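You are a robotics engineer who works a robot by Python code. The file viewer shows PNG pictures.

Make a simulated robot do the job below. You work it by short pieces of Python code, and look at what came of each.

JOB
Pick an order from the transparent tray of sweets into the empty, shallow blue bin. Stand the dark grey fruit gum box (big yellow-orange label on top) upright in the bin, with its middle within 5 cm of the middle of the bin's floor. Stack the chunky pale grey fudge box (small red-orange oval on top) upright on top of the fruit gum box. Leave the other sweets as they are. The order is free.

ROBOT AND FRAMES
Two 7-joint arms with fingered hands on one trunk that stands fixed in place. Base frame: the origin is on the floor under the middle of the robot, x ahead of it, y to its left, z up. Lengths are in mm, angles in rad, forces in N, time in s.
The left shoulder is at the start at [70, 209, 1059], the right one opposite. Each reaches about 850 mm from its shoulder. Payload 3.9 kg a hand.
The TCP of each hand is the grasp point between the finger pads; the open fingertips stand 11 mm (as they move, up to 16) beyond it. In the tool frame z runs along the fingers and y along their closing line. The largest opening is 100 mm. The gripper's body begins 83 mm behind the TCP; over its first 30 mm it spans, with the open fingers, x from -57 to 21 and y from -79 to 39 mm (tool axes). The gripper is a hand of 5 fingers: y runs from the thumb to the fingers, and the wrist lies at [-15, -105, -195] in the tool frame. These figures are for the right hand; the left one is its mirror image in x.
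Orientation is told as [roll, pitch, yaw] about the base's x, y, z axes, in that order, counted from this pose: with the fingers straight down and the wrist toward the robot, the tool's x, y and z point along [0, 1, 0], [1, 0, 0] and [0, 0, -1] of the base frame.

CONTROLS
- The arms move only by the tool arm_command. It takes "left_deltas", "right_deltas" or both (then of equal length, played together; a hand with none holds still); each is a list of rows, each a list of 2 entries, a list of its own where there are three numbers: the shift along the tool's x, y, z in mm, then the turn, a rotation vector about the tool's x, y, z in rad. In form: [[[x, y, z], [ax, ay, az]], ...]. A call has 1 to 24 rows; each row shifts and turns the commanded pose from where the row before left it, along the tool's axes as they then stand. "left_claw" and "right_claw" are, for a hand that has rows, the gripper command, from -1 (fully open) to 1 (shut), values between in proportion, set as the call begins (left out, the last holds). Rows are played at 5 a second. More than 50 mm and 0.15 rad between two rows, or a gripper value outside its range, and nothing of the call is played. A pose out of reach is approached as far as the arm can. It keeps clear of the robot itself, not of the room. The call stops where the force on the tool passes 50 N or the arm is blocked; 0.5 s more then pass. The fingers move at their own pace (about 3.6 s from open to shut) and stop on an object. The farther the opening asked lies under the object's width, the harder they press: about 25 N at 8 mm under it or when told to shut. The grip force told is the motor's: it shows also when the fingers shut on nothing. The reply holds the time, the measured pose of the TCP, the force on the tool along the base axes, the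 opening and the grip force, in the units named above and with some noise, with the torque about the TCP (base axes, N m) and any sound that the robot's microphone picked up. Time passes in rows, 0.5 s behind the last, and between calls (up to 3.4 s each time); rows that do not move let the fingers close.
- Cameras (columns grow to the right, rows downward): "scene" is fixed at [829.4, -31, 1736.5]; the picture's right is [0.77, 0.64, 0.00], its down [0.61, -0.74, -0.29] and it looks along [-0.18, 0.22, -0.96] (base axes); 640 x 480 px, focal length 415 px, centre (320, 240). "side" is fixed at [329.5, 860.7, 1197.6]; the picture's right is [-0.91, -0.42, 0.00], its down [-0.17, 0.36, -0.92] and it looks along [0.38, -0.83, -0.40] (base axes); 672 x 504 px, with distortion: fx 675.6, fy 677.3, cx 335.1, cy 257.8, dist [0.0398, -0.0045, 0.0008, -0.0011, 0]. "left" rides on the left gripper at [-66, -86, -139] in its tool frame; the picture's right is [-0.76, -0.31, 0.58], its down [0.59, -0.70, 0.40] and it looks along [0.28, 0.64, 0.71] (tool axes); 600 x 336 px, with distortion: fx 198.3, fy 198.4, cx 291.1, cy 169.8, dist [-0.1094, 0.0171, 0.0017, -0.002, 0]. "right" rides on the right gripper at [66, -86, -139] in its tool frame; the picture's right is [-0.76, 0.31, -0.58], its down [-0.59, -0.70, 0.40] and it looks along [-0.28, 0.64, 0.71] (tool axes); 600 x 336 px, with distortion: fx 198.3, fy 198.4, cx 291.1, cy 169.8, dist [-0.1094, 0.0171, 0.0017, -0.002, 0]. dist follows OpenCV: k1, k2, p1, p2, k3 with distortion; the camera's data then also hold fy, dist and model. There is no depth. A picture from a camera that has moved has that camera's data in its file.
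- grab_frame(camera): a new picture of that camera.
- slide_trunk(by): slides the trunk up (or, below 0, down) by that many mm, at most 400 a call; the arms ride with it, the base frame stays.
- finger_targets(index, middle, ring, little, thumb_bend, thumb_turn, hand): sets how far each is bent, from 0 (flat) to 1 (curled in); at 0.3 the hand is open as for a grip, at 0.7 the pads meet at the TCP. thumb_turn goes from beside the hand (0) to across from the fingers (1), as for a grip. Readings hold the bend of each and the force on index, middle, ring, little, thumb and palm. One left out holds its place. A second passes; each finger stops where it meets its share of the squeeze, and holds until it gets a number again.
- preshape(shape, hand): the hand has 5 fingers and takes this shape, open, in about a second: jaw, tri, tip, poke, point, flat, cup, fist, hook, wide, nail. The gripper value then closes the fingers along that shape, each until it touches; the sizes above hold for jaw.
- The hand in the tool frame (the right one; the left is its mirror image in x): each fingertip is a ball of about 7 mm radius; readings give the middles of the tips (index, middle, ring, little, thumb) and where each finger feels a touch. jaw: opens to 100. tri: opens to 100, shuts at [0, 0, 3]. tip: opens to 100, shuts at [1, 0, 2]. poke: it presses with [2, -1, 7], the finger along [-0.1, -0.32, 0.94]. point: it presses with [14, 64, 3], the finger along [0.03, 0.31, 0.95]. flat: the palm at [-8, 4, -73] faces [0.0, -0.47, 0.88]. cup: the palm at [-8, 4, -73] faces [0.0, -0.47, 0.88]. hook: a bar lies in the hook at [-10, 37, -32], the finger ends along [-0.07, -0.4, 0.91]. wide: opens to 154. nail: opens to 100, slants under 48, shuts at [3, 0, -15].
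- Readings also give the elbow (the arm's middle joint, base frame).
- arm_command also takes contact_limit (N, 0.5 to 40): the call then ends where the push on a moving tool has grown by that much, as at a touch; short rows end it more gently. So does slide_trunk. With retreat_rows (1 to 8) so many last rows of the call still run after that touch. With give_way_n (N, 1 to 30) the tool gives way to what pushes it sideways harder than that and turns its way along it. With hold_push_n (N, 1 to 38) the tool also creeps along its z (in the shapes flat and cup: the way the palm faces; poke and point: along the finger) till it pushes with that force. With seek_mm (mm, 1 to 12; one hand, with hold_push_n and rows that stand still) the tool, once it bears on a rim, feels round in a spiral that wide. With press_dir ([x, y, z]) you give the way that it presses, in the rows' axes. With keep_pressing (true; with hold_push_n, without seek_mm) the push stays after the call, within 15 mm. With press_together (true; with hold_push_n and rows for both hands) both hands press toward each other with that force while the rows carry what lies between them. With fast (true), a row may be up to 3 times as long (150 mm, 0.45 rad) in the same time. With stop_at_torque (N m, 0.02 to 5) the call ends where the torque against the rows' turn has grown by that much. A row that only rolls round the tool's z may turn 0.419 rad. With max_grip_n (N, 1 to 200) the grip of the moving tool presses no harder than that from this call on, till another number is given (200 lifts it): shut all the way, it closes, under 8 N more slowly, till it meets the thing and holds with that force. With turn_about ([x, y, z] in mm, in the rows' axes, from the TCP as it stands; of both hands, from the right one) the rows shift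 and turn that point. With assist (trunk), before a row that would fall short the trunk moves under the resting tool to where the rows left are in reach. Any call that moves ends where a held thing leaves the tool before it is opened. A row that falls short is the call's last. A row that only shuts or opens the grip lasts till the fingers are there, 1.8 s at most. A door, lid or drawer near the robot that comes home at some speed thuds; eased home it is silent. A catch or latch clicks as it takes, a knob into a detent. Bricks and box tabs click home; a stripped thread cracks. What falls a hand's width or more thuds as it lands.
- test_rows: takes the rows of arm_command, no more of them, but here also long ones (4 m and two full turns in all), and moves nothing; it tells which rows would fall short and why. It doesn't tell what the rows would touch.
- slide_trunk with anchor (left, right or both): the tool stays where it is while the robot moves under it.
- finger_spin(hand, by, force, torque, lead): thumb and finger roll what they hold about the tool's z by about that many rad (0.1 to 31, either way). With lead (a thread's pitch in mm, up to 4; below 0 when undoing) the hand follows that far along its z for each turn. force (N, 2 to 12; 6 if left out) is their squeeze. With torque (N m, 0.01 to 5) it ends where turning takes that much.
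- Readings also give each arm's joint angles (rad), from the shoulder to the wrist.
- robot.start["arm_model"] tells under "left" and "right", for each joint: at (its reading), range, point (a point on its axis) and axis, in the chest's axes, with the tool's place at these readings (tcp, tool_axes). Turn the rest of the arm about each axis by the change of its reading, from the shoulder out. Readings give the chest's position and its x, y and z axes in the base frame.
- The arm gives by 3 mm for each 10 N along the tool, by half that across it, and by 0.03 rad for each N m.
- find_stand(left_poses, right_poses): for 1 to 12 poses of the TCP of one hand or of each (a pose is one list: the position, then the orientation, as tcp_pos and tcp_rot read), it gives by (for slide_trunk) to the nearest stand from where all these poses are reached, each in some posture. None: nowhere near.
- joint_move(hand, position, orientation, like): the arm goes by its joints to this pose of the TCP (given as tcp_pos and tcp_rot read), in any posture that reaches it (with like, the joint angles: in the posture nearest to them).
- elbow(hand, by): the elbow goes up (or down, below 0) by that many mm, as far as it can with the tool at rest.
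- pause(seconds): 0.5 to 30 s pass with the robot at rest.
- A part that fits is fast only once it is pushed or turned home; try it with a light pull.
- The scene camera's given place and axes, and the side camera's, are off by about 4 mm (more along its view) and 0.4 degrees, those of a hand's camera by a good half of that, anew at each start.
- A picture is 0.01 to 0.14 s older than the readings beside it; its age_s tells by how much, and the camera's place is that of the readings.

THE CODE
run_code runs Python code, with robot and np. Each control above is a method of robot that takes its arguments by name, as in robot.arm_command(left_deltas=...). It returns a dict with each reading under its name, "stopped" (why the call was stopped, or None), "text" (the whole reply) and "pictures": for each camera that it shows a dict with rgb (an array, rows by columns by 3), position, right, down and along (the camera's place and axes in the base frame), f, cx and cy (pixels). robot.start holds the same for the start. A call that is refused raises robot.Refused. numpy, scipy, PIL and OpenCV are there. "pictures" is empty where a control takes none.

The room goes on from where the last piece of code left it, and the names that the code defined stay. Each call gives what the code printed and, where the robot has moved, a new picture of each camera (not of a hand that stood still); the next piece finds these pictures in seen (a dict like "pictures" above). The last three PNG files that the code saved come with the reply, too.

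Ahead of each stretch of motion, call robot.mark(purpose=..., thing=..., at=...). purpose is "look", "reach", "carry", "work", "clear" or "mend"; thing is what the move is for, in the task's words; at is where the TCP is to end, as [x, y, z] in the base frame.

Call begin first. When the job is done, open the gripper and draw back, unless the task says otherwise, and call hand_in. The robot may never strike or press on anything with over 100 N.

Request:
begin()

```text
The code runs in /workdir/runs/start0.
time: 0.0
left_tcp_pos: [391.0, 369.2, 1055.9]
left_tcp_rot: [0.002, -0.001, 0.37]
left_contact_force: [1.1, -0.5, 0.1]
left_torque: [-0.01, -0.06, -0.01]
left_opening: 99.8
left_grip_force: 0.1
left_shape: jaw
left_bend: [0.3, 0.3, 0.3, 0.3, 0.3, 0.98]
left_finger forces: [0.1, 0.0, 0.0, 0.0, 0.0, 0.0]
left_fingertips: [[-5.7, 55.2, 0.3], [10.5, 57.3, 4.2], [28.4, 57.4, -0.5], [43.0, 54.2, -20.9], [0.2, -57.0, 2.6]]
left_joint angles: [2.642, 1.721, 1.239, 2.269, -0.895, -2.297, 1.663]
left_elbow: [70.8, 496.2, 1041.9]
right_tcp_pos: [604.0, -0.1, 925.8]
right_tcp_rot: [-0.001, -0.001, 0.371]
right_contact_force: [-0.8, -0.6, 0.2]
right_torque: [0.0, -0.04, -0.03]
right_opening: 99.7
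right_grip_force: 0.1
right_shape: jaw
right_bend: [0.3, 0.3, 0.3, 0.3, 0.3, 0.98]
right_finger forces: [0.0, 0.0, 0.0, 0.0, 0.0, 0.0]
right_fingertips: [[6.0, 55.0, 0.0], [-12.0, 56.5, 4.5], [-27.5, 56.8, 0.3], [-42.9, 53.0, -21.3], [-0.3, -58.8, 3.3]]
right_joint angles: [2.238, 0.389, 0.913, 1.634, 1.48, 0.846, -2.52]
right_elbow: [297.7, -298.6, 1217.4]
trunk travel left (down, up): [-701.0, 139.0]
chest position: [0.1, 0.3, 1059.9]
chest axes: [[1.0, 0.0, 0.0], [0.0, 1.0, 0.0], [0.0, 0.0, 1.0]]
at 0 s; pictures: scene, right, left, side
```

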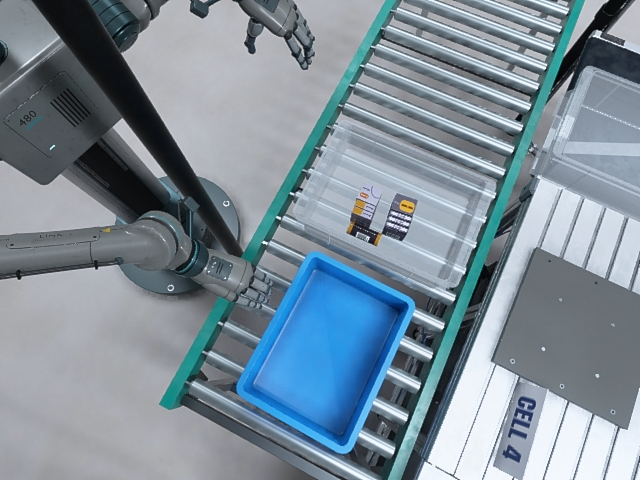

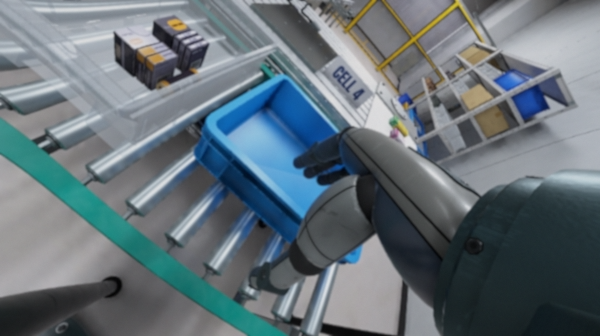

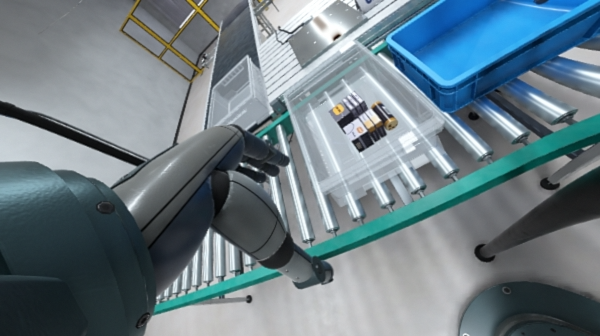

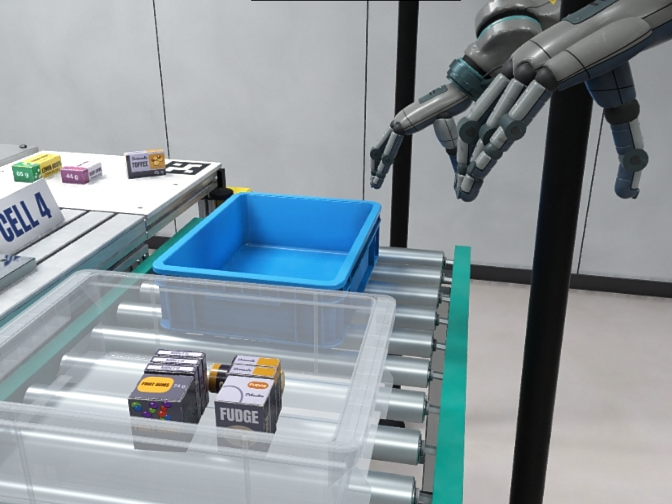

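```python
from PIL import Image
import cv2, json
P=robot.start['pictures']
for k,v in P.items():
    print(k,{a:(b if a!='rgb' else b.shape) for a,b in v.items()})
def crop(img,box,s,name):
    im=Image.fromarray(img).crop(box)
    im=im.resize((im.width*s,im.height*s),Image.BICUBIC); im.save(name)
crop(P['scene']['rgb'],(330,170,430,260),10,'a.png')
crop(P['side']['rgb'],(110,330,300,470),6,'b.png')
crop(P['left']['rgb'],(310,80,410,165),10,'c.png')
print({k:v for k,v in robot.start.items() if k not in('pictures','text')})
```

```text
scene {'position': array([ 829.4,  -31. , 1736.5]), 'right': array([0.7687, 0.6397, 0.    ]), 'down': array([ 0.6124, -0.7359, -0.2889]), 'along': array([-0.1848,  0.2221, -0.9574]), 'f': 415.2, 'cx': 320.0, 'cy': 240.0, 'age_s': 0.042, 'rgb': (480, 640, 3)}
right {'position': array([ 499.6,   29.7, 1064.4]), 'right': array([ 0.562 , -0.5926,  0.5771]), 'down': array([-0.4416, -0.8049, -0.3964]), 'along': array([ 0.6995, -0.0321, -0.714 ]), 'f': 198.3, 'cx': 291.1, 'cy': 169.8, 'fy': 198.4, 'dist': array([-0.1094,  0.0171,  0.0017, -0.002 ,  0.    ]), 'model': 'radial', 'age_s': 0.027, 'rgb': (336, 600, 3)}
left {'position': array([ 334.4,  278.7, 1194.4]), 'right': array([-0.0117, -0.8168, -0.5767]), 'down': array([-0.8679,  0.2948, -0.3998]), 'along': array([ 0.4966,  0.4958, -0.7125]), 'f': 198.3, 'cx': 291.1, 'cy': 169.8, 'fy': 198.4, 'dist': array([-0.1094,  0.0171,  0.0017, -0.002 ,  0.    ]), 'model': 'radial', 'age_s': 0.043, 'rgb': (336, 600, 3)}
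side {'position': array([ 329.5,  860.7, 1197.6]), 'right': array([-0.9086, -0.4177,  0.    ]), 'down': array([-0.1651,  0.3591, -0.9186]), 'along': array([ 0.3837, -0.8346, -0.3952]), 'f': 675.6, 'cx': 335.1, 'cy': 257.8, 'fy': 677.3, 'dist': array([ 0.0398, -0.0045,  0.0008, -0.0011,  0.    ]), 'model': 'radial', 'age_s': 0.041, 'rgb': (504, 672, 3)}
{'stopped': None, 'time': 0.0, 'left_tcp_pos': [391.0, 369.2, 1055.9], 'left_tcp_rot': [0.002, -0.001, 0.37], 'left_contact_force': [1.1, -0.5, 0.1], 'left_torque': [-0.01, -0.06, -0.01], 'left_opening': 99.8, 'left_grip_force': 0.1, 'left_shape': 'jaw', 'left_bend': [0.3, 0.3, 0.3, 0.3, 0.3, 0.98], 'left_finger forces': [0.1, 0.0, 0.0, 0.0, 0.0, 0.0], 'left_fingertips': [[-5.7, 55.2, 0.3], [10.5, 57.3, 4.2], [28.4, 57.4, -0.5], [43.0, 54.2, -20.9], [0.2, -57.0, 2.6]], 'left_joint angles': [2.642, 1.721, 1.239, 2.269, -0.895, -2.297, 1.663], 'left_elbow': [70.8, 496.2, 1041.9], 'right_tcp_pos': [604.0, -0.1, 925.8], 'right_tcp_rot': [-0.001, -0.001, 0.371], 'right_contact_force': [-0.8, -0.6, 0.2], 'right_torque': [0.0, -0.04, -0.03], 'right_opening': 99.7, 'right_grip_force': 0.1, 'right_shape': 'jaw', 'right_bend': [0.3, 0.3, 0.3, 0.3, 0.3, 0.98], 'right_finger forces': [0.0, 0.0, 0.0, 0.0, 0.0, 0.0], 'right_fingertips': [[6.0, 55.0, 0.0], [-12.0, 56.5, 4.5], [-27.5, 56.8, 0.3], [-42.9, 53.0, -21.3], [-0.3, -58.8, 3.3]], 'right_joint angles': [2.238, 0.389, 0.913, 1.634, 1.48, 0.846, -2.52], 'right_elbow': [297.7, -298.6, 1217.4], 'trunk travel left (down, up)': [-701.0, 139.0], 'chest position': [0.1, 0.3, 1059.9], 'chest axes': [[1.0, 0.0, 0.0], [0.0, 1.0, 0.0], [0.0, 0.0, 1.0]], 'arm_model': {'left': {'at': [2.6419, 1.72107, 1.23918, 2.26945, -0.89588, -2.29633, 1.66278], 'range': [[-1.15192, 2.96706], [-0.40143, 2.56563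], [-2.56563, 2.56563], [0.03491, 2.51327], [-2.86234, 2.86234], [-2.86234, 2.86234], [-3.00197, 3.00197]], 'point': [[70.0, 139.5, 0.0], [70.0, 208.7, 0.0], [63.8, 294.2, -11.4], [71.1, 497.8, -18.1], [149.0, 466.1, 55.5], [288.3, 345.3, 191.4], [319.1, 357.2, 147.5]], 'axis': [[0.0, -1.0, 0.0], [-0.8778, 0.0, 0.4791], [0.0717, -0.9887, 0.1314], [0.6757, -0.0488, -0.7356], [-0.6079, 0.5276, -0.5934], [-0.9516, -0.2832, -0.1198], [-0.5614, -0.2177, 0.7984]], 'slides': [False, False, False, False, False, False, False], 'tcp': [391.8, 369.4, -3.5], 'tool_axes': [[-0.3612, 0.9325, 0.0003], [0.9325, 0.3612, 0.0003], [0.0002, 0.0004, -1.0]]}, 'right': {'at': [2.23838, 0.38886, 0.91228, 1.63363, 1.47969, 0.84666, -2.52008], 'range': [[-1.15192, 2.96706], [-0.40143, 2.56563], [-2.56563, 2.56563], [0.03491, 2.51327], [-2.86234, 2.86234], [-2.86234, 2.86234], [-3.00197, 3.00197]], 'point': [[70.0, -139.5, 0.0], [70.0, -208.7, 0.0], [132.8, -241.5, 49.5], [297.6, -296.3, 156.3], [381.5, -224.8, 137.1], [511.4, -52.0, 61.4], [542.3, -40.0, 17.5]], 'axis': [[0.0, -1.0, 0.0], [0.6191, 0.0, -0.7853], [0.7267, -0.3791, 0.5729], [-0.3075, 0.5663, 0.7647], [0.5675, 0.7542, -0.3304], [-0.3507, 0.6193, -0.7025], [0.5604, 0.2188, -0.7988]], 'slides': [False, False, False, False, False, False, False], 'tcp': [603.9, 0.2, -133.5], 'tool_axes': [[-0.3631, 0.9318, 0.0005], [0.9318, 0.3631, -0.0003], [-0.0005, 0.0003, -1.0]]}}}
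at 0 s; pictures: a.png, b.png, c.png
```

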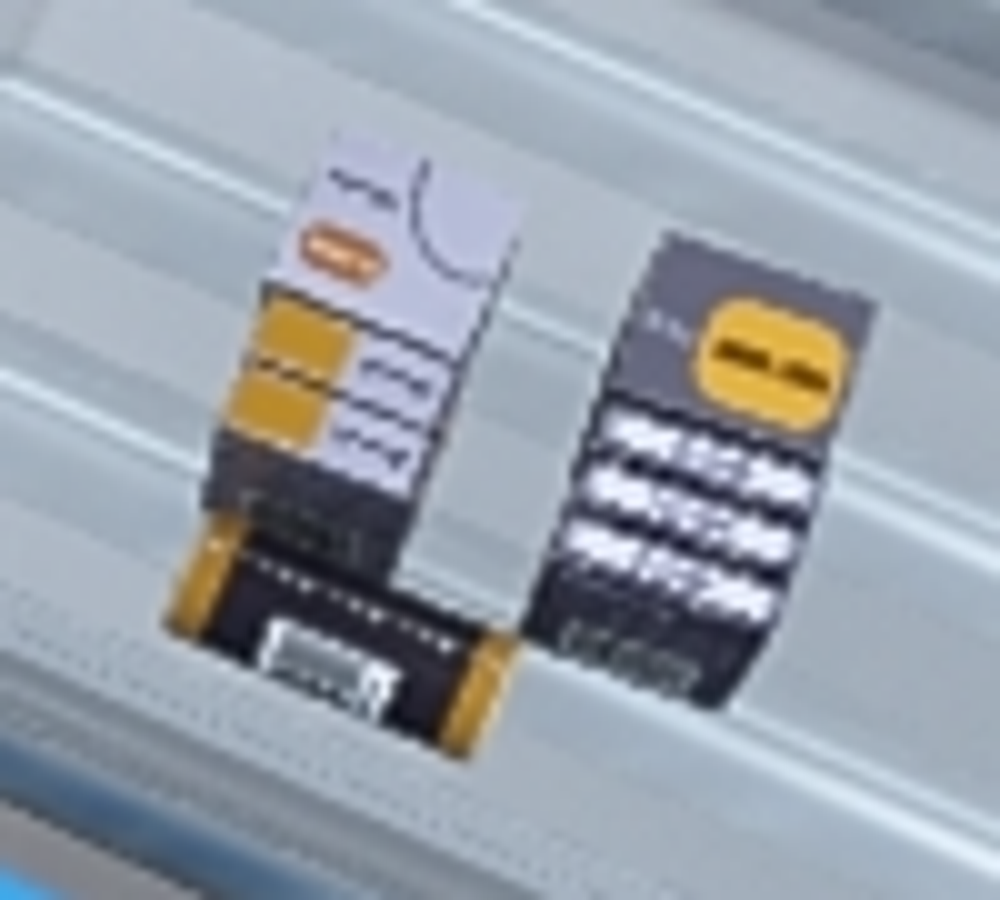

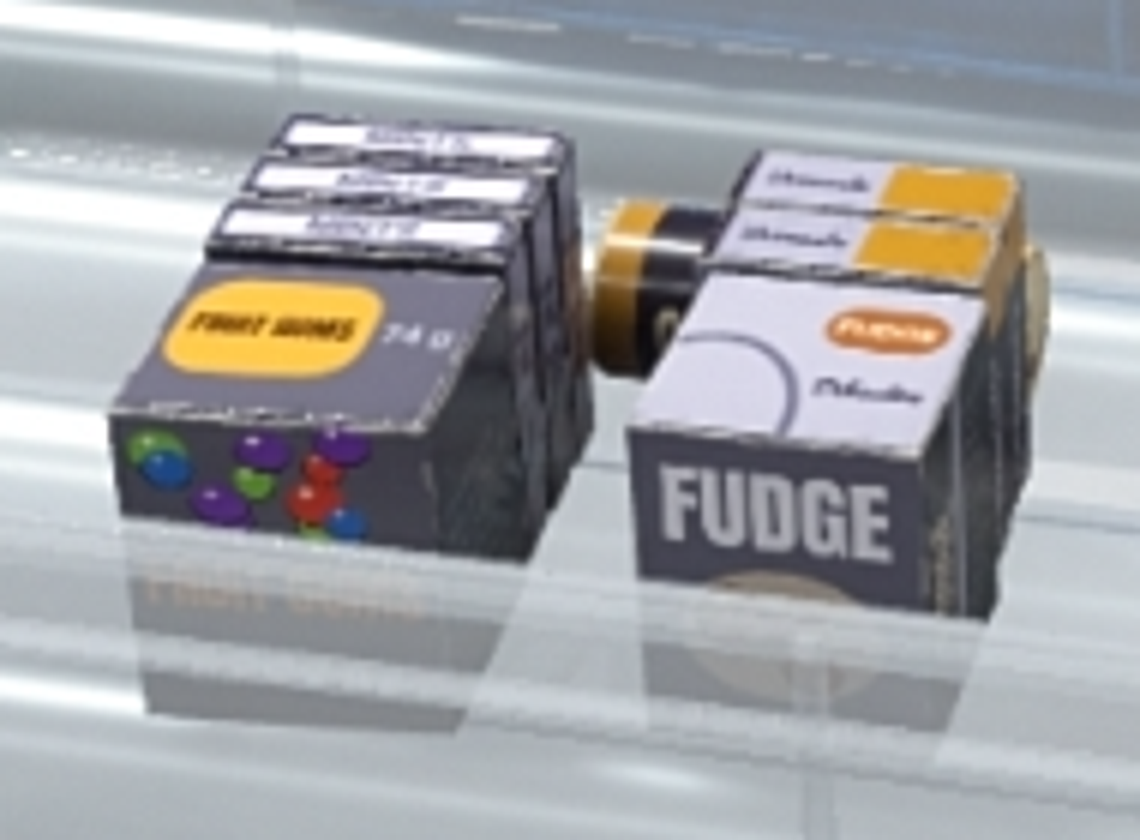

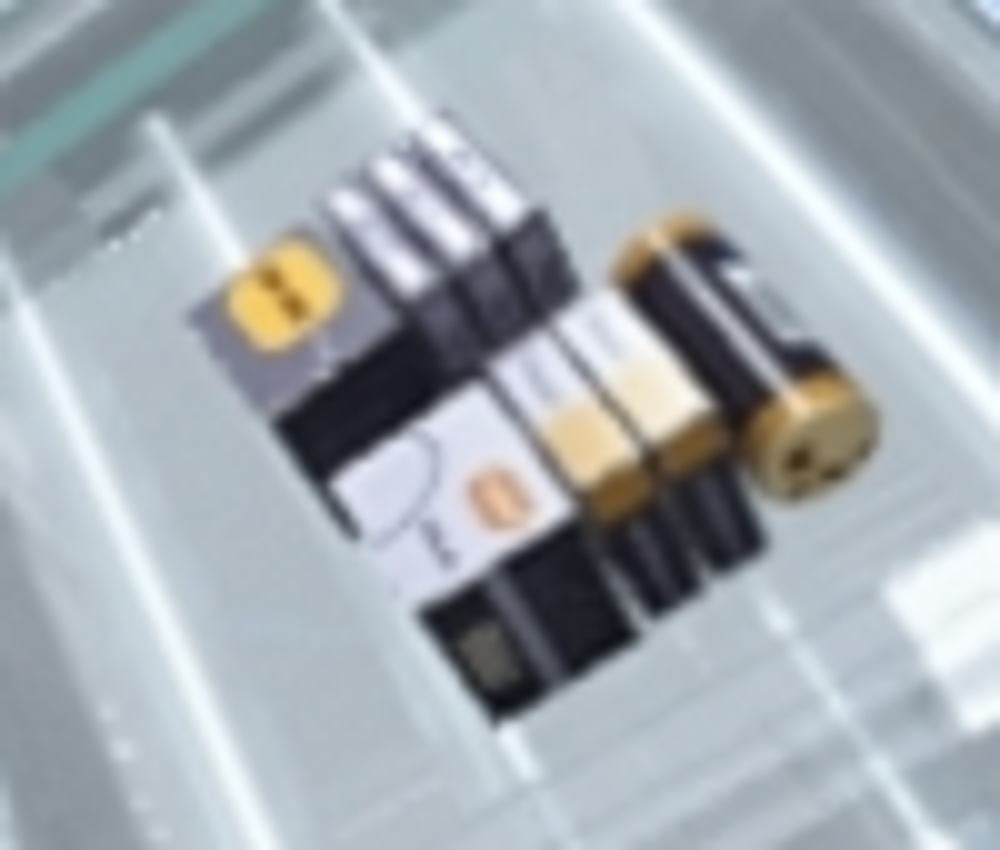

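```python
def ray(c,u,v):
    fx=c['f'];fy=c.get('fy',fx)
    if 'dist' in c:
        K=np.array([[fx,0,c['cx']],[0,fy,c['cy']],[0,0,1.]])
        x,y=cv2.undistortPointsIter(np.array([[[u,v]]],float),K,np.array(c['dist'],float),None,None,(3,100,1e-9))[0,0]
    else: x,y=(u-c['cx'])/fx,(v-c['cy'])/fy
    d=np.array(c['along'])+x*np.array(c['right'])+y*np.array(c['down'])
    return np.array(c['position'],float),d/np.linalg.norm(d)
def proj(c,p):
    p=np.atleast_2d(np.array(p,float))-c['position']
    q=np.stack([p@c['right'],p@c['down'],p@c['along']],1)
    fx=c['f'];fy=c.get('fy',fx)
    K=np.array([[fx,0,c['cx']],[0,fy,c['cy']],[0,0,1.]])
    return cv2.projectPoints(q,np.zeros(3),np.zeros(3),K,np.array(c.get('dist',np.zeros(5)),float))[0][:,0]
def tri(obs):
    A=np.zeros((3,3));b=np.zeros(3);R=[ray(*o) for o in obs]
    for o,d in R:
        M=np.eye(3)-np.outer(d,d);A+=M;b+=M@o
    p=np.linalg.solve(A,b)
    return p,[round(float(np.linalg.norm(np.cross(p-o,d))),1) for o,d in R]
def onz(c,u,v,z):
    o,d=ray(c,u,v);return o+d*(z-o[2])/d[2]
np.set_printoptions(precision=1,suppress=True)
S=lambda x,y:(P['scene'],330+x/10,170+y/10)
D=lambda x,y:(P['side'],110+x/6,330+y/6)
L=lambda x,y:(P['left'],310+x/10,80+y/10)
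gum=[[S(878,298),D(108,412),L(187,318)],[S(668,228),D(428,432),L(272,420)],[S(612,388),D(503,277),L(405,322)],[S(828,450),D(205,262),L(310,222)]]
fud=[[S(525,200),D(628,428),L(328,482)],[S(335,130),D(920,458),L(418,607)],[S(268,285),D(985,295),L(580,510)],[S(462,358),D(708,270),L(478,378)]]
for n,g in(('gum',gum),('fud',fud)):
    pts=[]
    for o in g:
        p,e=tri(o);pts.append(p);print(n,p,e,tri(o[:2])[0])
    pts=np.array(pts);print(pts.mean(0),[ (np.linalg.norm(pts[i]-pts[(i+1)%4]).round(1), np.degrees(np.arctan2(*(pts[i]-pts[(i+1)%4])[1::-1])).round(1)) for i in range(4)])
print('fud bottom',tri([D(935,762),L(497,725)]))
crop(P['scene']['rgb'],(220,230,430,470),4,'a.png')
crop(P['side']['rgb'],(0,170,420,504),3,'b.png')
crop(P['scene']['rgb'],(270,100,520,310),4,'c.png')
```

```text
gum [764.8 421.2 791.1] [0.7, 0.5, 0.9] [765.1 420.6 791. ]
gum [713.7 402.6 790.5] [0.9, 1.3, 0.5] [713.6 402.4 790.1]
gum [728.2 360.4 791. ] [1.1, 1.2, 1.2] [728.7 359.5 791.3]
gum [778.4 379.9 792.6] [0.9, 0.9, 0.7] [778.7 379.4 792.9]
[746.3 391.  791.3] [(np.float64(54.4), np.float64(20.1)), (np.float64(44.6), np.float64(109.0)), (np.float64(53.9), np.float64(-158.8)), (np.float64(43.6), np.float64(-71.8))]
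fud [682.8 388.2 791.3] [2.0, 1.2, 2.7] [682.8 386.7 789.7]
fud [634.9 373.1 789.8] [1.5, 1.4, 2.3] [634.5 371.9 788.3]
fud [647.  329.2 790.6] [1.6, 1.4, 2.0] [647.5 327.6 790.4]
fud [695.9 344.1 792.4] [1.7, 1.5, 2.3] [696.1 342.5 791.4]
[665.1 358.6 791. ] [(np.float64(50.3), np.float64(17.5)), (np.float64(45.5), np.float64(105.4)), (np.float64(51.2), np.float64(-163.1)), (np.float64(46.0), np.float64(-73.4))]
fud bottom (array([633.6, 374.9, 728.9]), [1.7, 1.7])
at 0 s; pictures: a.png, b.png, c.png
```

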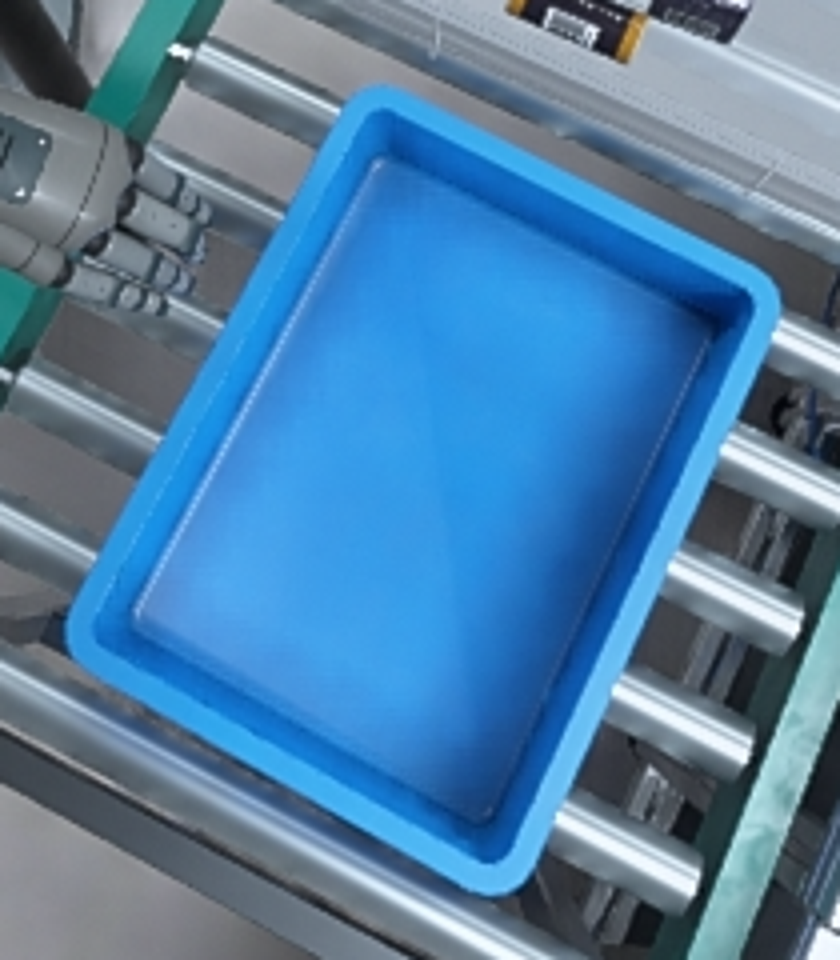

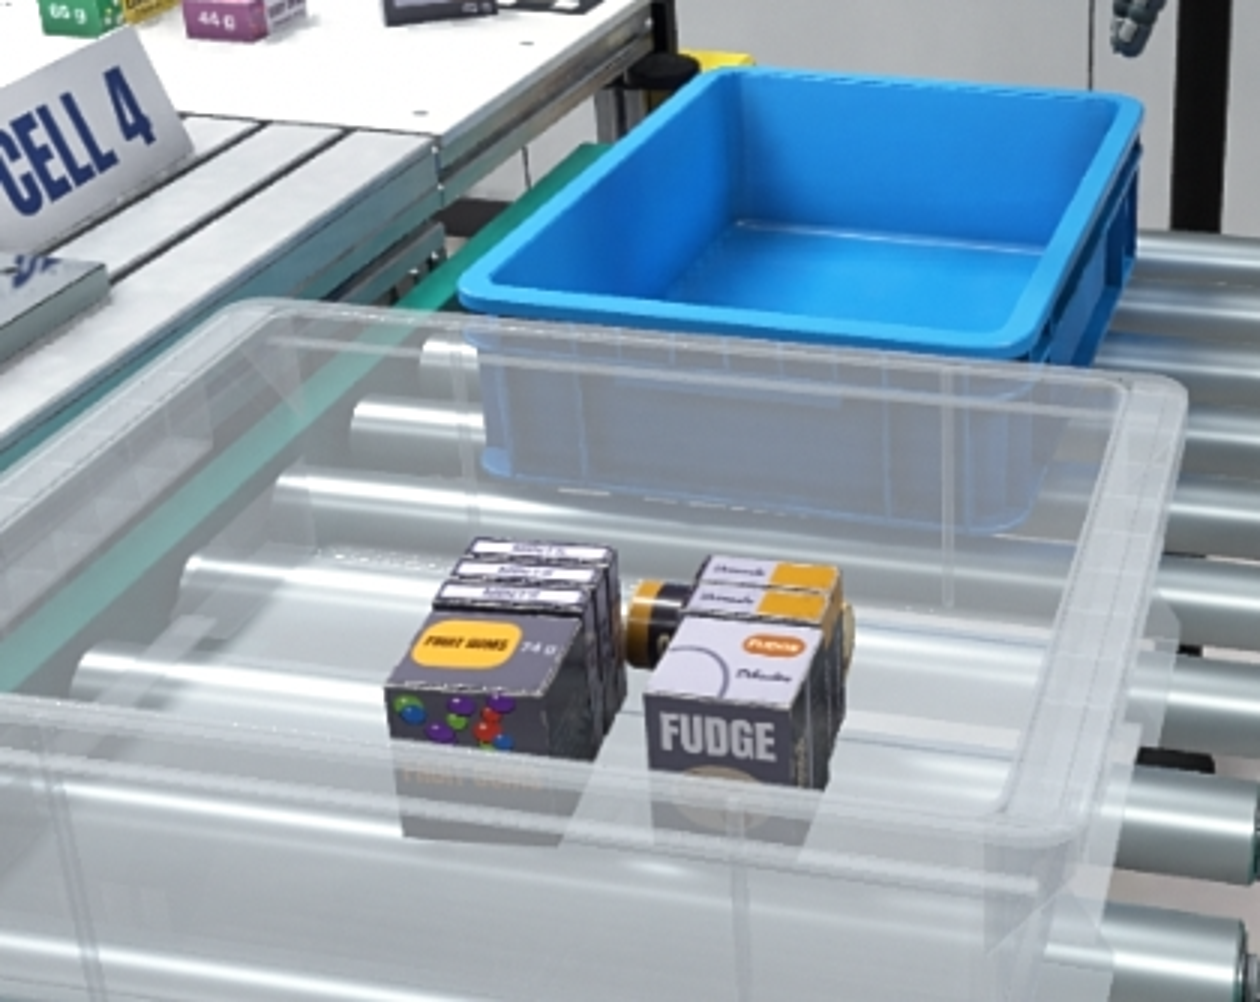

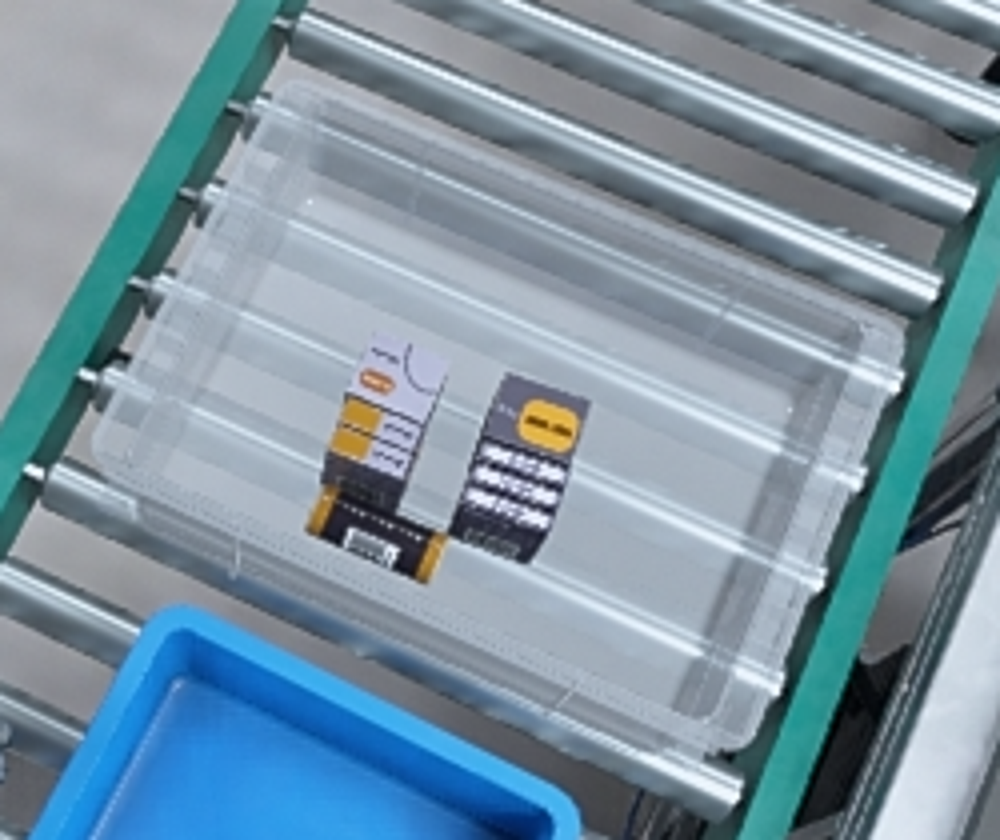

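```python
S2=lambda x,y:(P['scene'],220+x/4,230+y/4)
D2=lambda x,y:(P['side'],x/3,170+y/3)
S3=lambda x,y:(P['scene'],270+x/4,100+y/4)
print('bin floor far',tri([S2(487,822),D2(738,222)]))
for n,o in dict(a=[S2(378,108),D2(1005,333)],b=[S2(752,293),D2(495,280)],c=[S2(500,864),D2(722,82)],d=[S2(97,640),D2(1112,112)]).items(): print('bin inner rim',tri(o))
for z in (725,730):
    f=np.array([onz(*S2(*p),z) for p in [(380,157),(716,328),(487,822),(133,620)]]);print(f,f.mean(0))
print('tray',tri([S3(97,455),D2(1178,385)]),tri([S3(745,745),D2(240,300)]),tri([S3(285,85),D2(1075,845)]))
for p in [(97,455),(745,745),(897,325),(285,85)]: print(onz(*S3(*p),840))
# gum bottom
for p,xy in (((148,712),(765,421)),((462,735),(713.7,402.6)),((935,762),(634.7,372.5))):
    o,d=ray(*D(*p)); t=((np.array(xy)-o[:2])@d[:2])/(d[:2]@d[:2]); print(o+t*d)
print('mints',tri([D(570,135),L(540,208),S(557,545)]),tri([D(290,115),L(440,108),S(772,622)]))
print('toffee',tri([D(1020,172),L(720,415),S(222,428)]),tri([D(758,150),L(610,283),S(408,502)]))
crop(P['right']['rgb'],(100,5,220,100),9,'a.png')
print(robot.start['text'])
```

```text
bin floor far (array([ 960.3, -115.5,  730.2]), [1.7, 1.7])
bin inner rim (array([665.4, 140.2, 822.5]), [4.2, 4.2])
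bin inner rim (array([893.2, 191.3, 826.7]), [1.3, 1.3])
bin inner rim (array([ 966.7, -118.6,  818. ]), [0.7, 0.7])
bin inner rim (array([ 737.9, -170.9,  815.5]), [1.7, 1.7])
[[ 673.3  137.2  725. ]
 [ 897.3  186.1  725. ]
 [ 962.4 -115.1  725. ]
 [ 739.1 -162.6  725. ]] [818.   11.4 725. ]
[[ 674.   136.3  730. ]
 [ 897.   185.   730. ]
 [ 961.8 -114.7  730. ]
 [ 739.5 -162.   730. ]] [818.1  11.2 730. ]
tray (array([567.7, 186.8, 839.1]), [2.7, 2.7]) (array([950.9, 283.9, 844. ]), [1.2, 1.2]) (array([498.5, 448.6, 834.7]), [0.4, 0.4])
[570.5 187.6 840. ]
[952.3 286.1 840. ]
[879.4 550.7 840. ]
[500.8 445.9 840. ]
[764.8 420.8 728.4]
[712.3 401.5 726.5]
[634.  372.1 725.2]
mints (array([742.9, 318.3, 794.1]), [1.1, 0.7, 0.9]) (array([794.3, 335.4, 795.3]), [0.9, 0.9, 0.7])
toffee (array([660.6, 292.2, 790.4]), [2.3, 2.6, 2.2]) (array([708.8, 306.2, 792.6]), [1.0, 2.2, 1.7])
time: 0.0
left_tcp_pos: [391.0, 369.2, 1055.9]
left_tcp_rot: [0.002, -0.001, 0.37]
left_contact_force: [1.1, -0.5, 0.1]
left_torque: [-0.01, -0.06, -0.01]
left_opening: 99.8
left_grip_force: 0.1
left_shape: jaw
left_bend: [0.3, 0.3, 0.3, 0.3, 0.3, 0.98]
left_finger forces: [0.1, 0.0, 0.0, 0.0, 0.0, 0.0]
left_fingertips: [[-5.7, 55.2, 0.3], [10.5, 57.3, 4.2], [28.4, 57.4, -0.5], [43.0, 54.2, -20.9], [0.2, -57.0, 2.6]]
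left_joint angles: [2.642, 1.721, 1.239, 2.269, -0.895, -2.297, 1.663]
left_elbow: [70.8, 496.2, 1041.9]
right_tcp_pos: [604.0, -0.1, 925.8]
right_tcp_rot: [-0.001, -0.001, 0.371]
right_contact_force: [-0.8, -0.6, 0.2]
right_torque: [0.0, -0.04, -0.03]
right_opening: 99.7
right_grip_force: 0.1
right_shape: jaw
right_bend: [0.3, 0.3, 0.3, 0.3, 0.3, 0.98]
right_finger forces: [0.0, 0.0, 0.0, 0.0, 0.0, 0.0]
right_fingertips: [[6.0, 55.0, 0.0], [-12.0, 56.5, 4.5], [-27.5, 56.8, 0.3], [-42.9, 53.0, -21.3], [-0.3, -58.8, 3.3]]
right_joint angles: [2.238, 0.389, 0.913, 1.634, 1.48, 0.846, -2.52]
right_elbow: [297.7, -298.6, 1217.4]
trunk travel left (down, up): [-701.0, 139.0]
chest position: [0.1, 0.3, 1059.9]
chest axes: [[1.0, 0.0, 0.0], [0.0, 1.0, 0.0], [0.0, 0.0, 1.0]]
at 0 s; pictures: a.png
```

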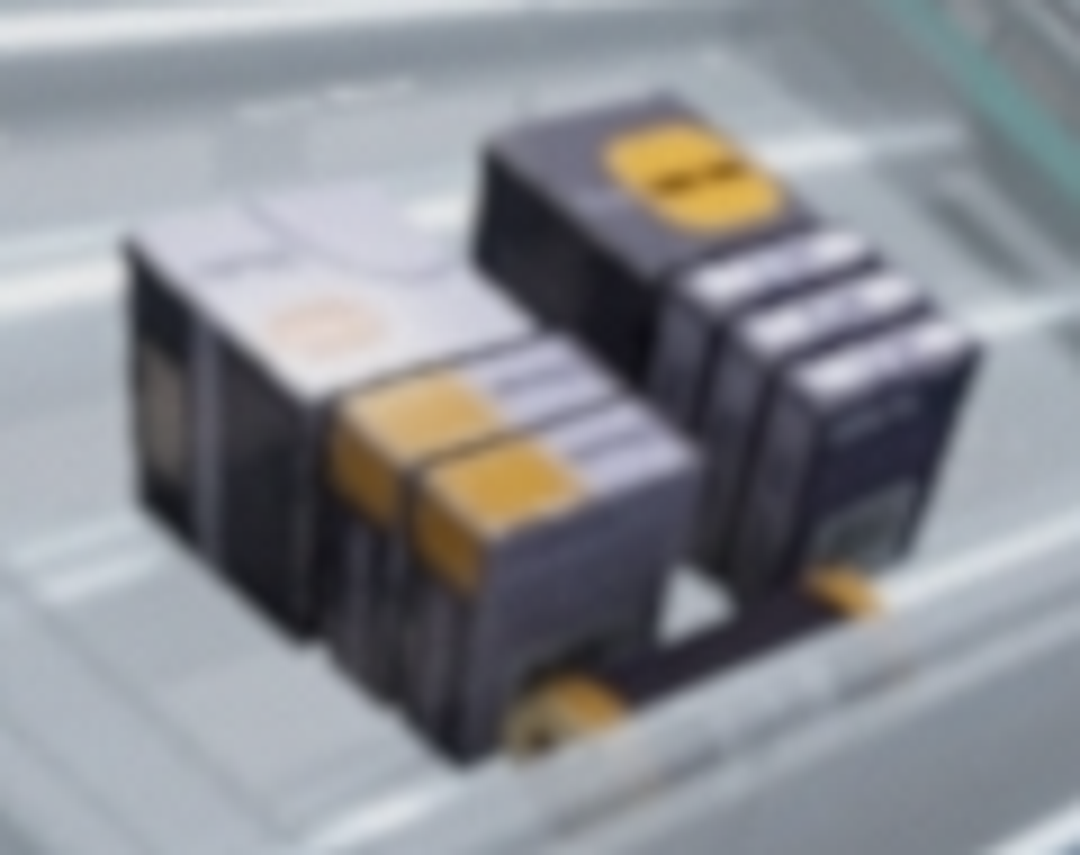

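```python
print('pole base',tri([(P['left'],484,253),(P['right'],113,287)]))
print(onz(P['left'],484,253,0),onz(P['right'],113,287,0))
for k in P: crop(P[k]['rgb'],(0,0,P[k]['rgb'].shape[1],P[k]['rgb'].shape[0]),2,k+'.png') if k!='right' else None
for p in [(525,500),(548,300),(568,150),(578,20),(408,10),(399,240)]:
    o,d=ray(P['side'],*p);print(p,np.degrees(np.arctan2(d[1],d[0])))
for p in [(232,245),(150,130),(60,5)]:
    o,d=ray(P['scene'],*p);print(p,np.degrees(np.arctan2(d[1],d[0])))
```

```text
pole base (array([386.2,  55.3, -42. ]), [4.3, 4.3])
[387.7  65.4   0. ] [387.2  51.8   0. ]
(525, 500) -85.03635810367891
(548, 300) -84.67072372788671
(568, 150) -84.5938121541045
(578, 20) -83.9769409091908
(408, 10) -71.08926799167892
(399, 240) -71.1233049540664
(232, 245) 167.1470384359774
(150, 130) 166.8061789083758
(60, 5) 166.77393104395358
at 0 s; pictures: scene.png, left.png, side.png
```

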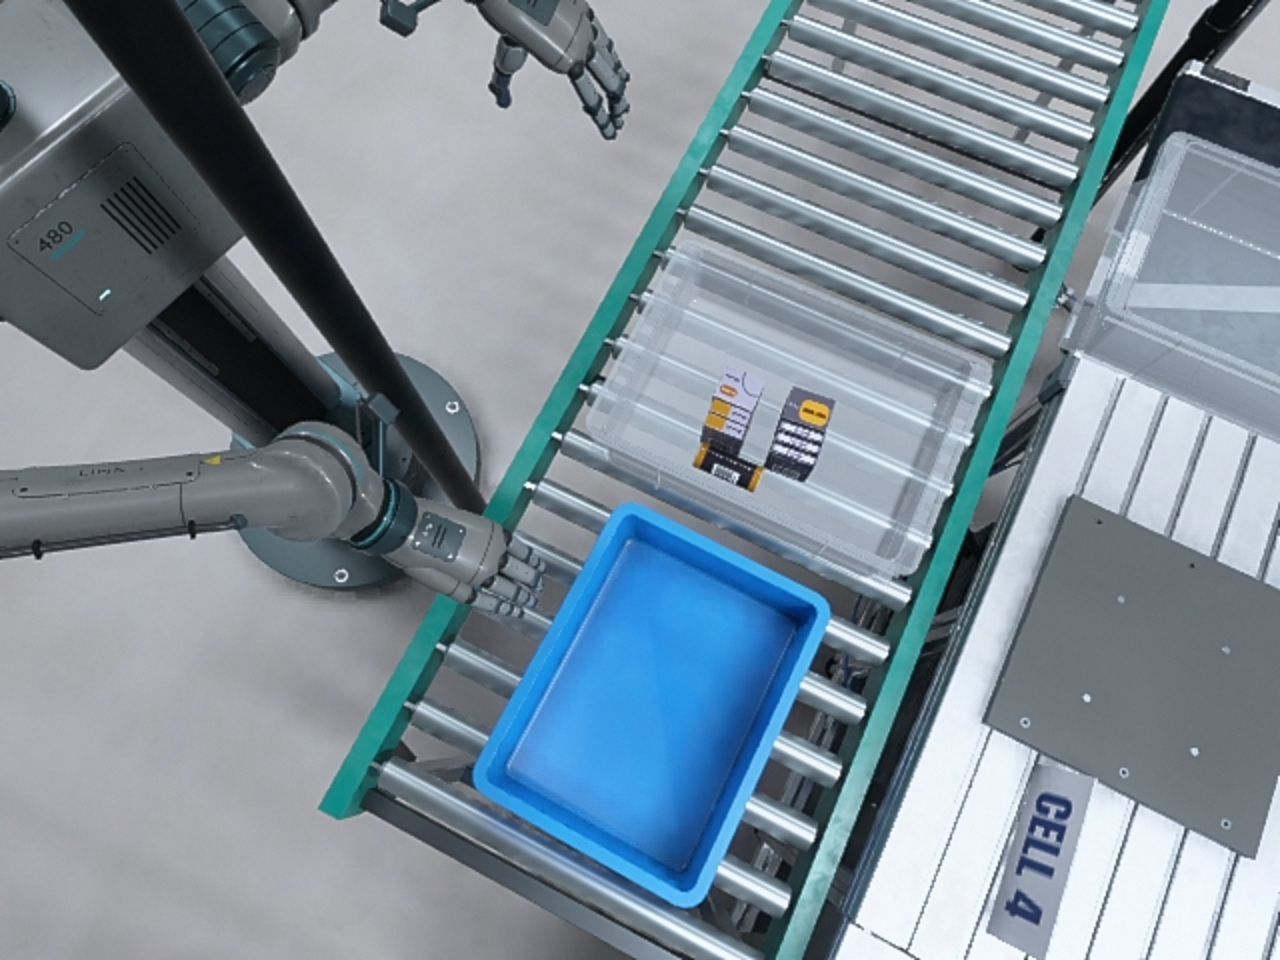

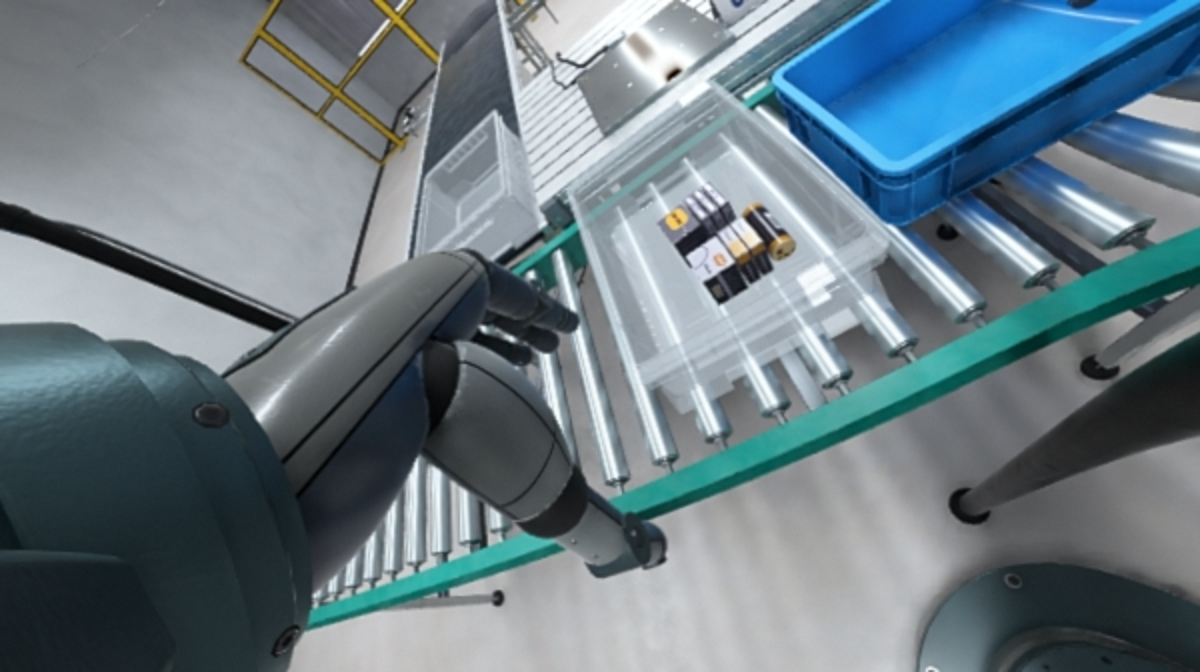

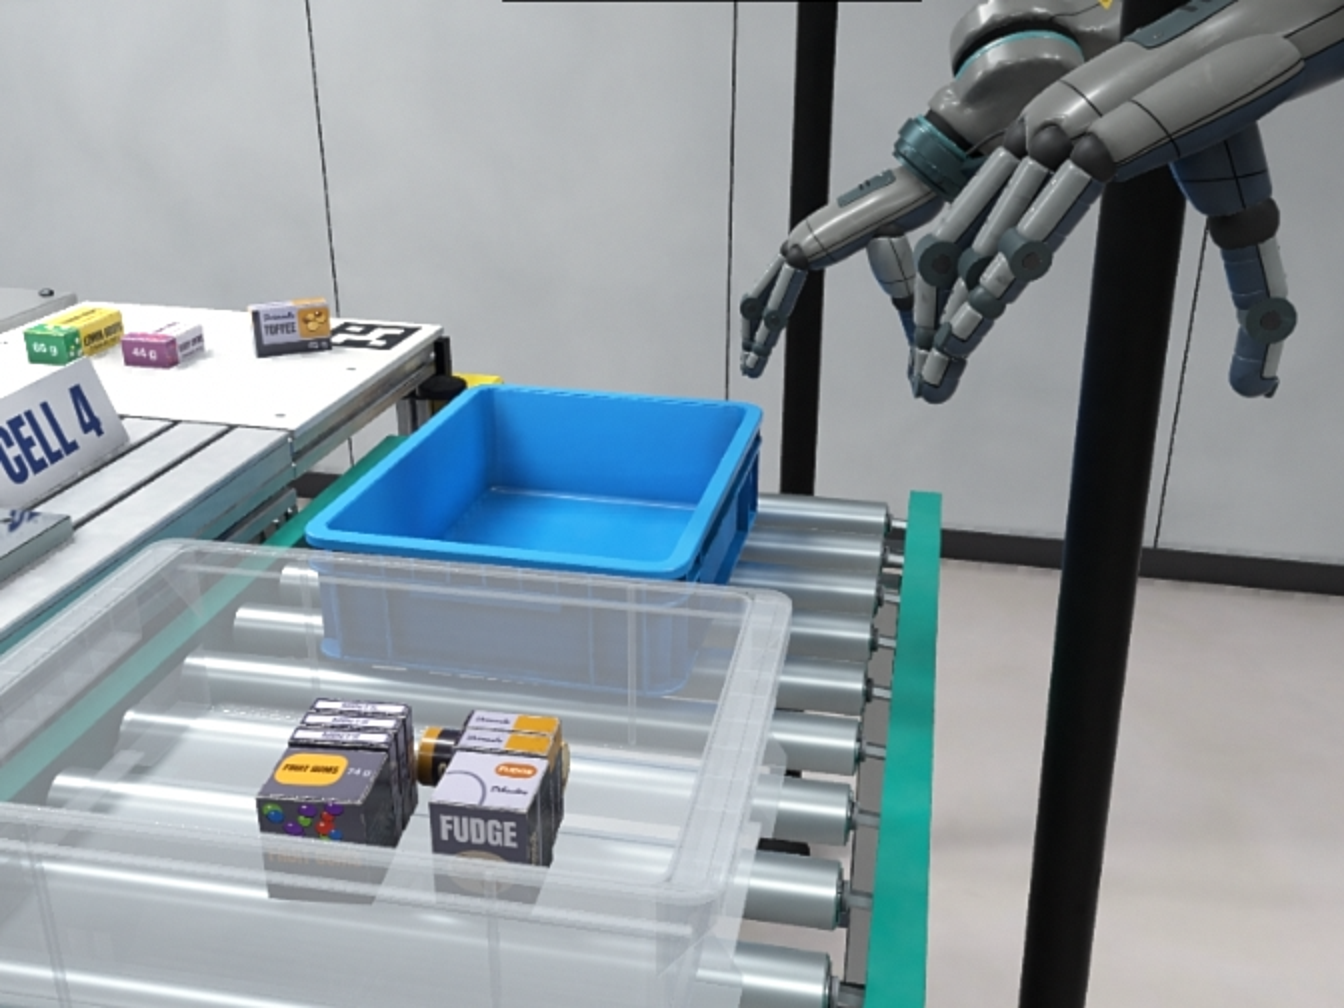

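```python
from scipy.spatial.transform import Rotation as Rot, Slerp
R0=np.array([[0,1,0],[1,0,0],[0,0,-1.]]).T
def Rof(rpy): return Rot.from_euler('xyz',rpy).as_matrix()@R0
def rpyof(R): return Rot.from_matrix(R@R0.T).as_euler('xyz')
AM=robot.start['arm_model']
def fk(h,q,chest=(0,0,1060)):
    m=AM[h];R=np.eye(3);t=np.zeros(3);pts=[]
    for i in range(7):
        p=np.array(m['point'][i]);a=np.array(m['axis'][i]);a=a/np.linalg.norm(a)
        pts.append(R@p+t+chest)
        Ri=Rot.from_rotvec(a*(q[i]-m['at'][i])).as_matrix()
        t=t+R@(p-Ri@p);R=R@Ri
    return R@np.array(m['tcp'])+t+chest,R@np.array(m['tool_axes']).T,np.array(pts)
q=np.array(AM['left']['at'])
for q4 in (0.035,0.2,0.4,0.6,0.8,1.0):
    qq=q.copy();qq[3]=q4;p=fk('left',qq)[2];print(q4,np.linalg.norm(p[5]-p[1]))
WR=np.array([15,-105,-195.])
for tgt in ([818,11],[802,27]):
  for roll,pitch in ((0,0),(0,-10),(0,-15),(0,-20),(-15,-10),(-20,-10),(-25,0),(-15,-15)):
    for yaw in (-10,-25):
        rpy=np.radians([roll,pitch,yaw]);p=np.array(tgt+[772.]);w=p+Rof(rpy)@WR
        r=robot.find_stand(left_poses=[list(p)+list(rpy)])
        print(tgt,roll,pitch,yaw,w,round(np.hypot(w[0]-70,w[1]-209)),round(np.degrees(np.arctan2(w[1]-209,w[0]-70)),1),r.get('by'))
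print(r)
```

```text
0.035 625.8947700931006
0.2 627.7771908578601
0.4 624.3688536203784
0.6 614.7601017261737
0.8 599.0487686014221
1.0 577.3950828543361
[818, 11] 0 0 -10 [717.2  44.  967. ] 668 -14.3 None
[818, 11] 0 0 -25 [729.2  69.  967. ] 674 -12.0 None
[818, 11] 0 -10 -10 [685.4  49.6 945.8] 636 -14.5 None
[818, 11] 0 -10 -25 [699.9  82.6 945.8] 642 -11.3 None
[818, 11] 0 -15 -10 [671.   52.1 933.2] 621 -14.6 None
[818, 11] 0 -15 -25 [686.7  88.8 933.2] 628 -11.0 None
[818, 11] 0 -20 -10 [657.8  54.5 919.3] 608 -14.7 None
[818, 11] 0 -20 -25 [674.5  94.5 919.3] 615 -10.7 None
[818, 11] -15 -10 -10 [695.9  98.5 935.4] 636 -10.0 None
[818, 11] -15 -10 -25 [722.7 127.1 935.4] 658 -7.2 None
[818, 11] -20 -10 -10 [699.7 113.9 929.2] 637 -8.6 None
[818, 11] -20 -10 -25 [730.4 141.  929.2] 664 -5.9 None
[818, 11] -25 0 -10 [731.3 123.8 942.4] 667 -7.3 None
[818, 11] -25 0 -25 [763.4 142.4 942.4] 697 -5.5 None
[818, 11] -15 -15 -10 [682.4 100.9 923. ] 622 -10.0 None
[818, 11] -15 -15 -25 [710.3 132.9 923. ] 645 -6.8 None
[802, 27] 0 0 -10 [701.2  60.  967. ] 649 -13.3 None
[802, 27] 0 0 -25 [713.2  85.  967. ] 655 -10.9 None
[802, 27] 0 -10 -10 [669.4  65.6 945.8] 616 -13.5 None
[802, 27] 0 -10 -25 [683.9  98.6 945.8] 624 -10.2 None
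[802, 27] 0 -15 -10 [655.   68.1 933.2] 602 -13.5 None
[802, 27] 0 -15 -25 [670.7 104.8 933.2] 610 -9.8 None
[802, 27] 0 -20 -10 [641.8  70.5 919.3] 588 -13.6 -200.0
[802, 27] 0 -20 -25 [658.5 110.5 919.3] 597 -9.5 None
[802, 27] -15 -10 -10 [679.9 114.5 935.4] 617 -8.8 None
[802, 27] -15 -10 -25 [706.7 143.1 935.4] 640 -5.9 None
[802, 27] -20 -10 -10 [683.7 129.9 929.2] 619 -7.3 None
[802, 27] -20 -10 -25 [714.4 157.  929.2] 646 -4.6 None
[802, 27] -25 0 -10 [715.3 139.8 942.4] 649 -6.1 None
[802, 27] -25 0 -25 [747.4 158.4 942.4] 679 -4.3 None
[802, 27] -15 -15 -10 [666.4 116.9 923. ] 603 -8.8 None
[802, 27] -15 -15 -25 [694.3 148.9 923. ] 627 -5.5 None
{'stopped': None, 'text': 'by: None', 'by': None, 'pictures': {}}
at 0 s; pictures: scene, side
```

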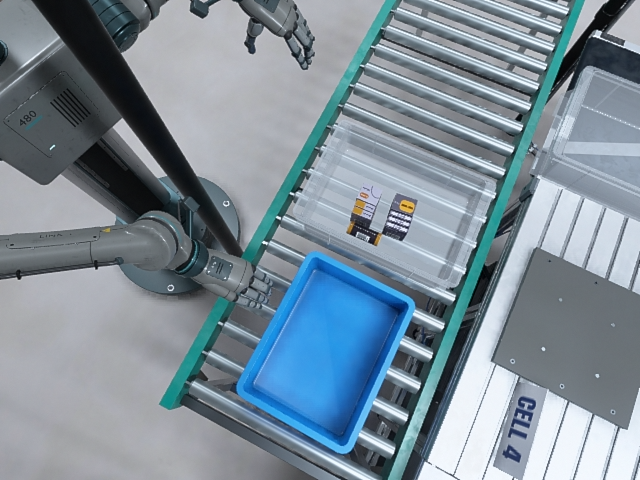

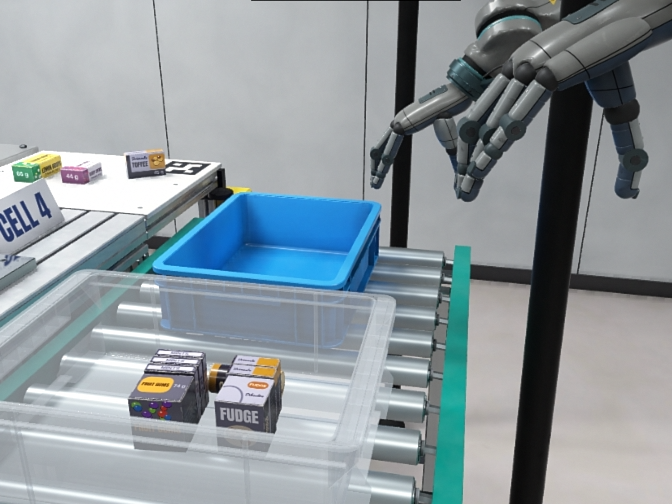

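```python
def delta(p0,Ra,p1,Rb):
    return [list(map(float,Ra.T@(np.array(p1)-p0))),list(map(float,Rot.from_matrix(Ra.T@Rb).as_rotvec()))]
pL=np.array(robot.start['left_tcp_pos']);RL=Rof(robot.start['left_tcp_rot'])
for tgt,rpy in (([818,11],(0,-10,-10)),([818,11],(0,-15,-10)),([802,27],(0,-10,-10)),([802,27],(0,-15,-25)),([802,27],(0,-15,-10)),([802,27],(0,-20,-25)),([802,27],(-15,-15,-10))):
    R=Rof(np.radians(rpy));p=np.array(tgt+[772.+120]);w=p+R@WR
    r=robot.test_rows(left_deltas=[delta(pL,RL,p,R)])
    print(tgt,rpy,round(np.linalg.norm(w-[70,209,1060])),r['text'])
print({k:v for k,v in r.items()})
```

```text
[818, 11] (0, -10, -10) 636 left hand would fall short: row 1 (row 1: the arm is stretched; short by 10.0 mm and 0.017 rad; no clear posture reaches the last pose from here; with assist the robot looks for a place from which the rows are in reach)
left fingertips at the last pose, as now bent (base frame): [[871.0, -5.0, 902.0], [877.0, 12.0, 899.0], [880.0, 28.0, 903.0], [875.0, 44.0, 923.0], [763.0, 21.0, 880.0]]
[818, 11] (0, -15, -10) 621 every row is in reach
left fingertips at the last pose, as now bent (base frame): [[870.0, -4.0, 907.0], [876.0, 12.0, 903.0], [879.0, 29.0, 908.0], [872.0, 45.0, 927.0], [764.0, 20.0, 875.0]]
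[802, 27] (0, -10, -10) 616 every row is in reach
left fingertips at the last pose, as now bent (base frame): [[855.0, 11.0, 902.0], [861.0, 28.0, 899.0], [864.0, 44.0, 903.0], [859.0, 60.0, 923.0], [747.0, 37.0, 880.0]]
[802, 27] (0, -15, -25) 610 every row is in reach
left fingertips at the last pose, as now bent (base frame): [[848.0, -1.0, 907.0], [858.0, 13.0, 904.0], [865.0, 28.0, 908.0], [863.0, 46.0, 927.0], [753.0, 50.0, 875.0]]
[802, 27] (0, -15, -10) 602 every row is in reach
left fingertips at the last pose, as now bent (base frame): [[854.0, 12.0, 907.0], [860.0, 28.0, 903.0], [863.0, 45.0, 908.0], [856.0, 61.0, 927.0], [748.0, 36.0, 875.0]]
[802, 27] (0, -20, -25) 597 every row is in reach
left fingertips at the last pose, as now bent (base frame): [[847.0, -1.0, 911.0], [857.0, 13.0, 908.0], [864.0, 29.0, 912.0], [860.0, 47.0, 931.0], [754.0, 49.0, 870.0]]
[802, 27] (-15, -15, -10) 604 every row is in reach
left fingertips at the last pose, as now bent (base frame): [[854.0, 12.0, 908.0], [860.0, 26.0, 901.0], [864.0, 43.0, 901.0], [860.0, 64.0, 915.0], [748.0, 36.0, 875.0]]
{'stopped': None, 'text': 'every row is in reach\nleft fingertips at the last pose, as now bent (base frame): [[854.0, 12.0, 908.0], [860.0, 26.0, 901.0], [864.0, 43.0, 901.0], [860.0, 64.0, 915.0], [748.0, 36.0, 875.0]]', 'every row is in reach': '', 'left fingertips at the last pose, as now bent (base frame)': [[854.0, 12.0, 908.0], [860.0, 26.0, 901.0], [864.0, 43.0, 901.0], [860.0, 64.0, 915.0], [748.0, 36.0, 875.0]], 'pictures': {}}
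at 0 s; pictures: scene, side
```

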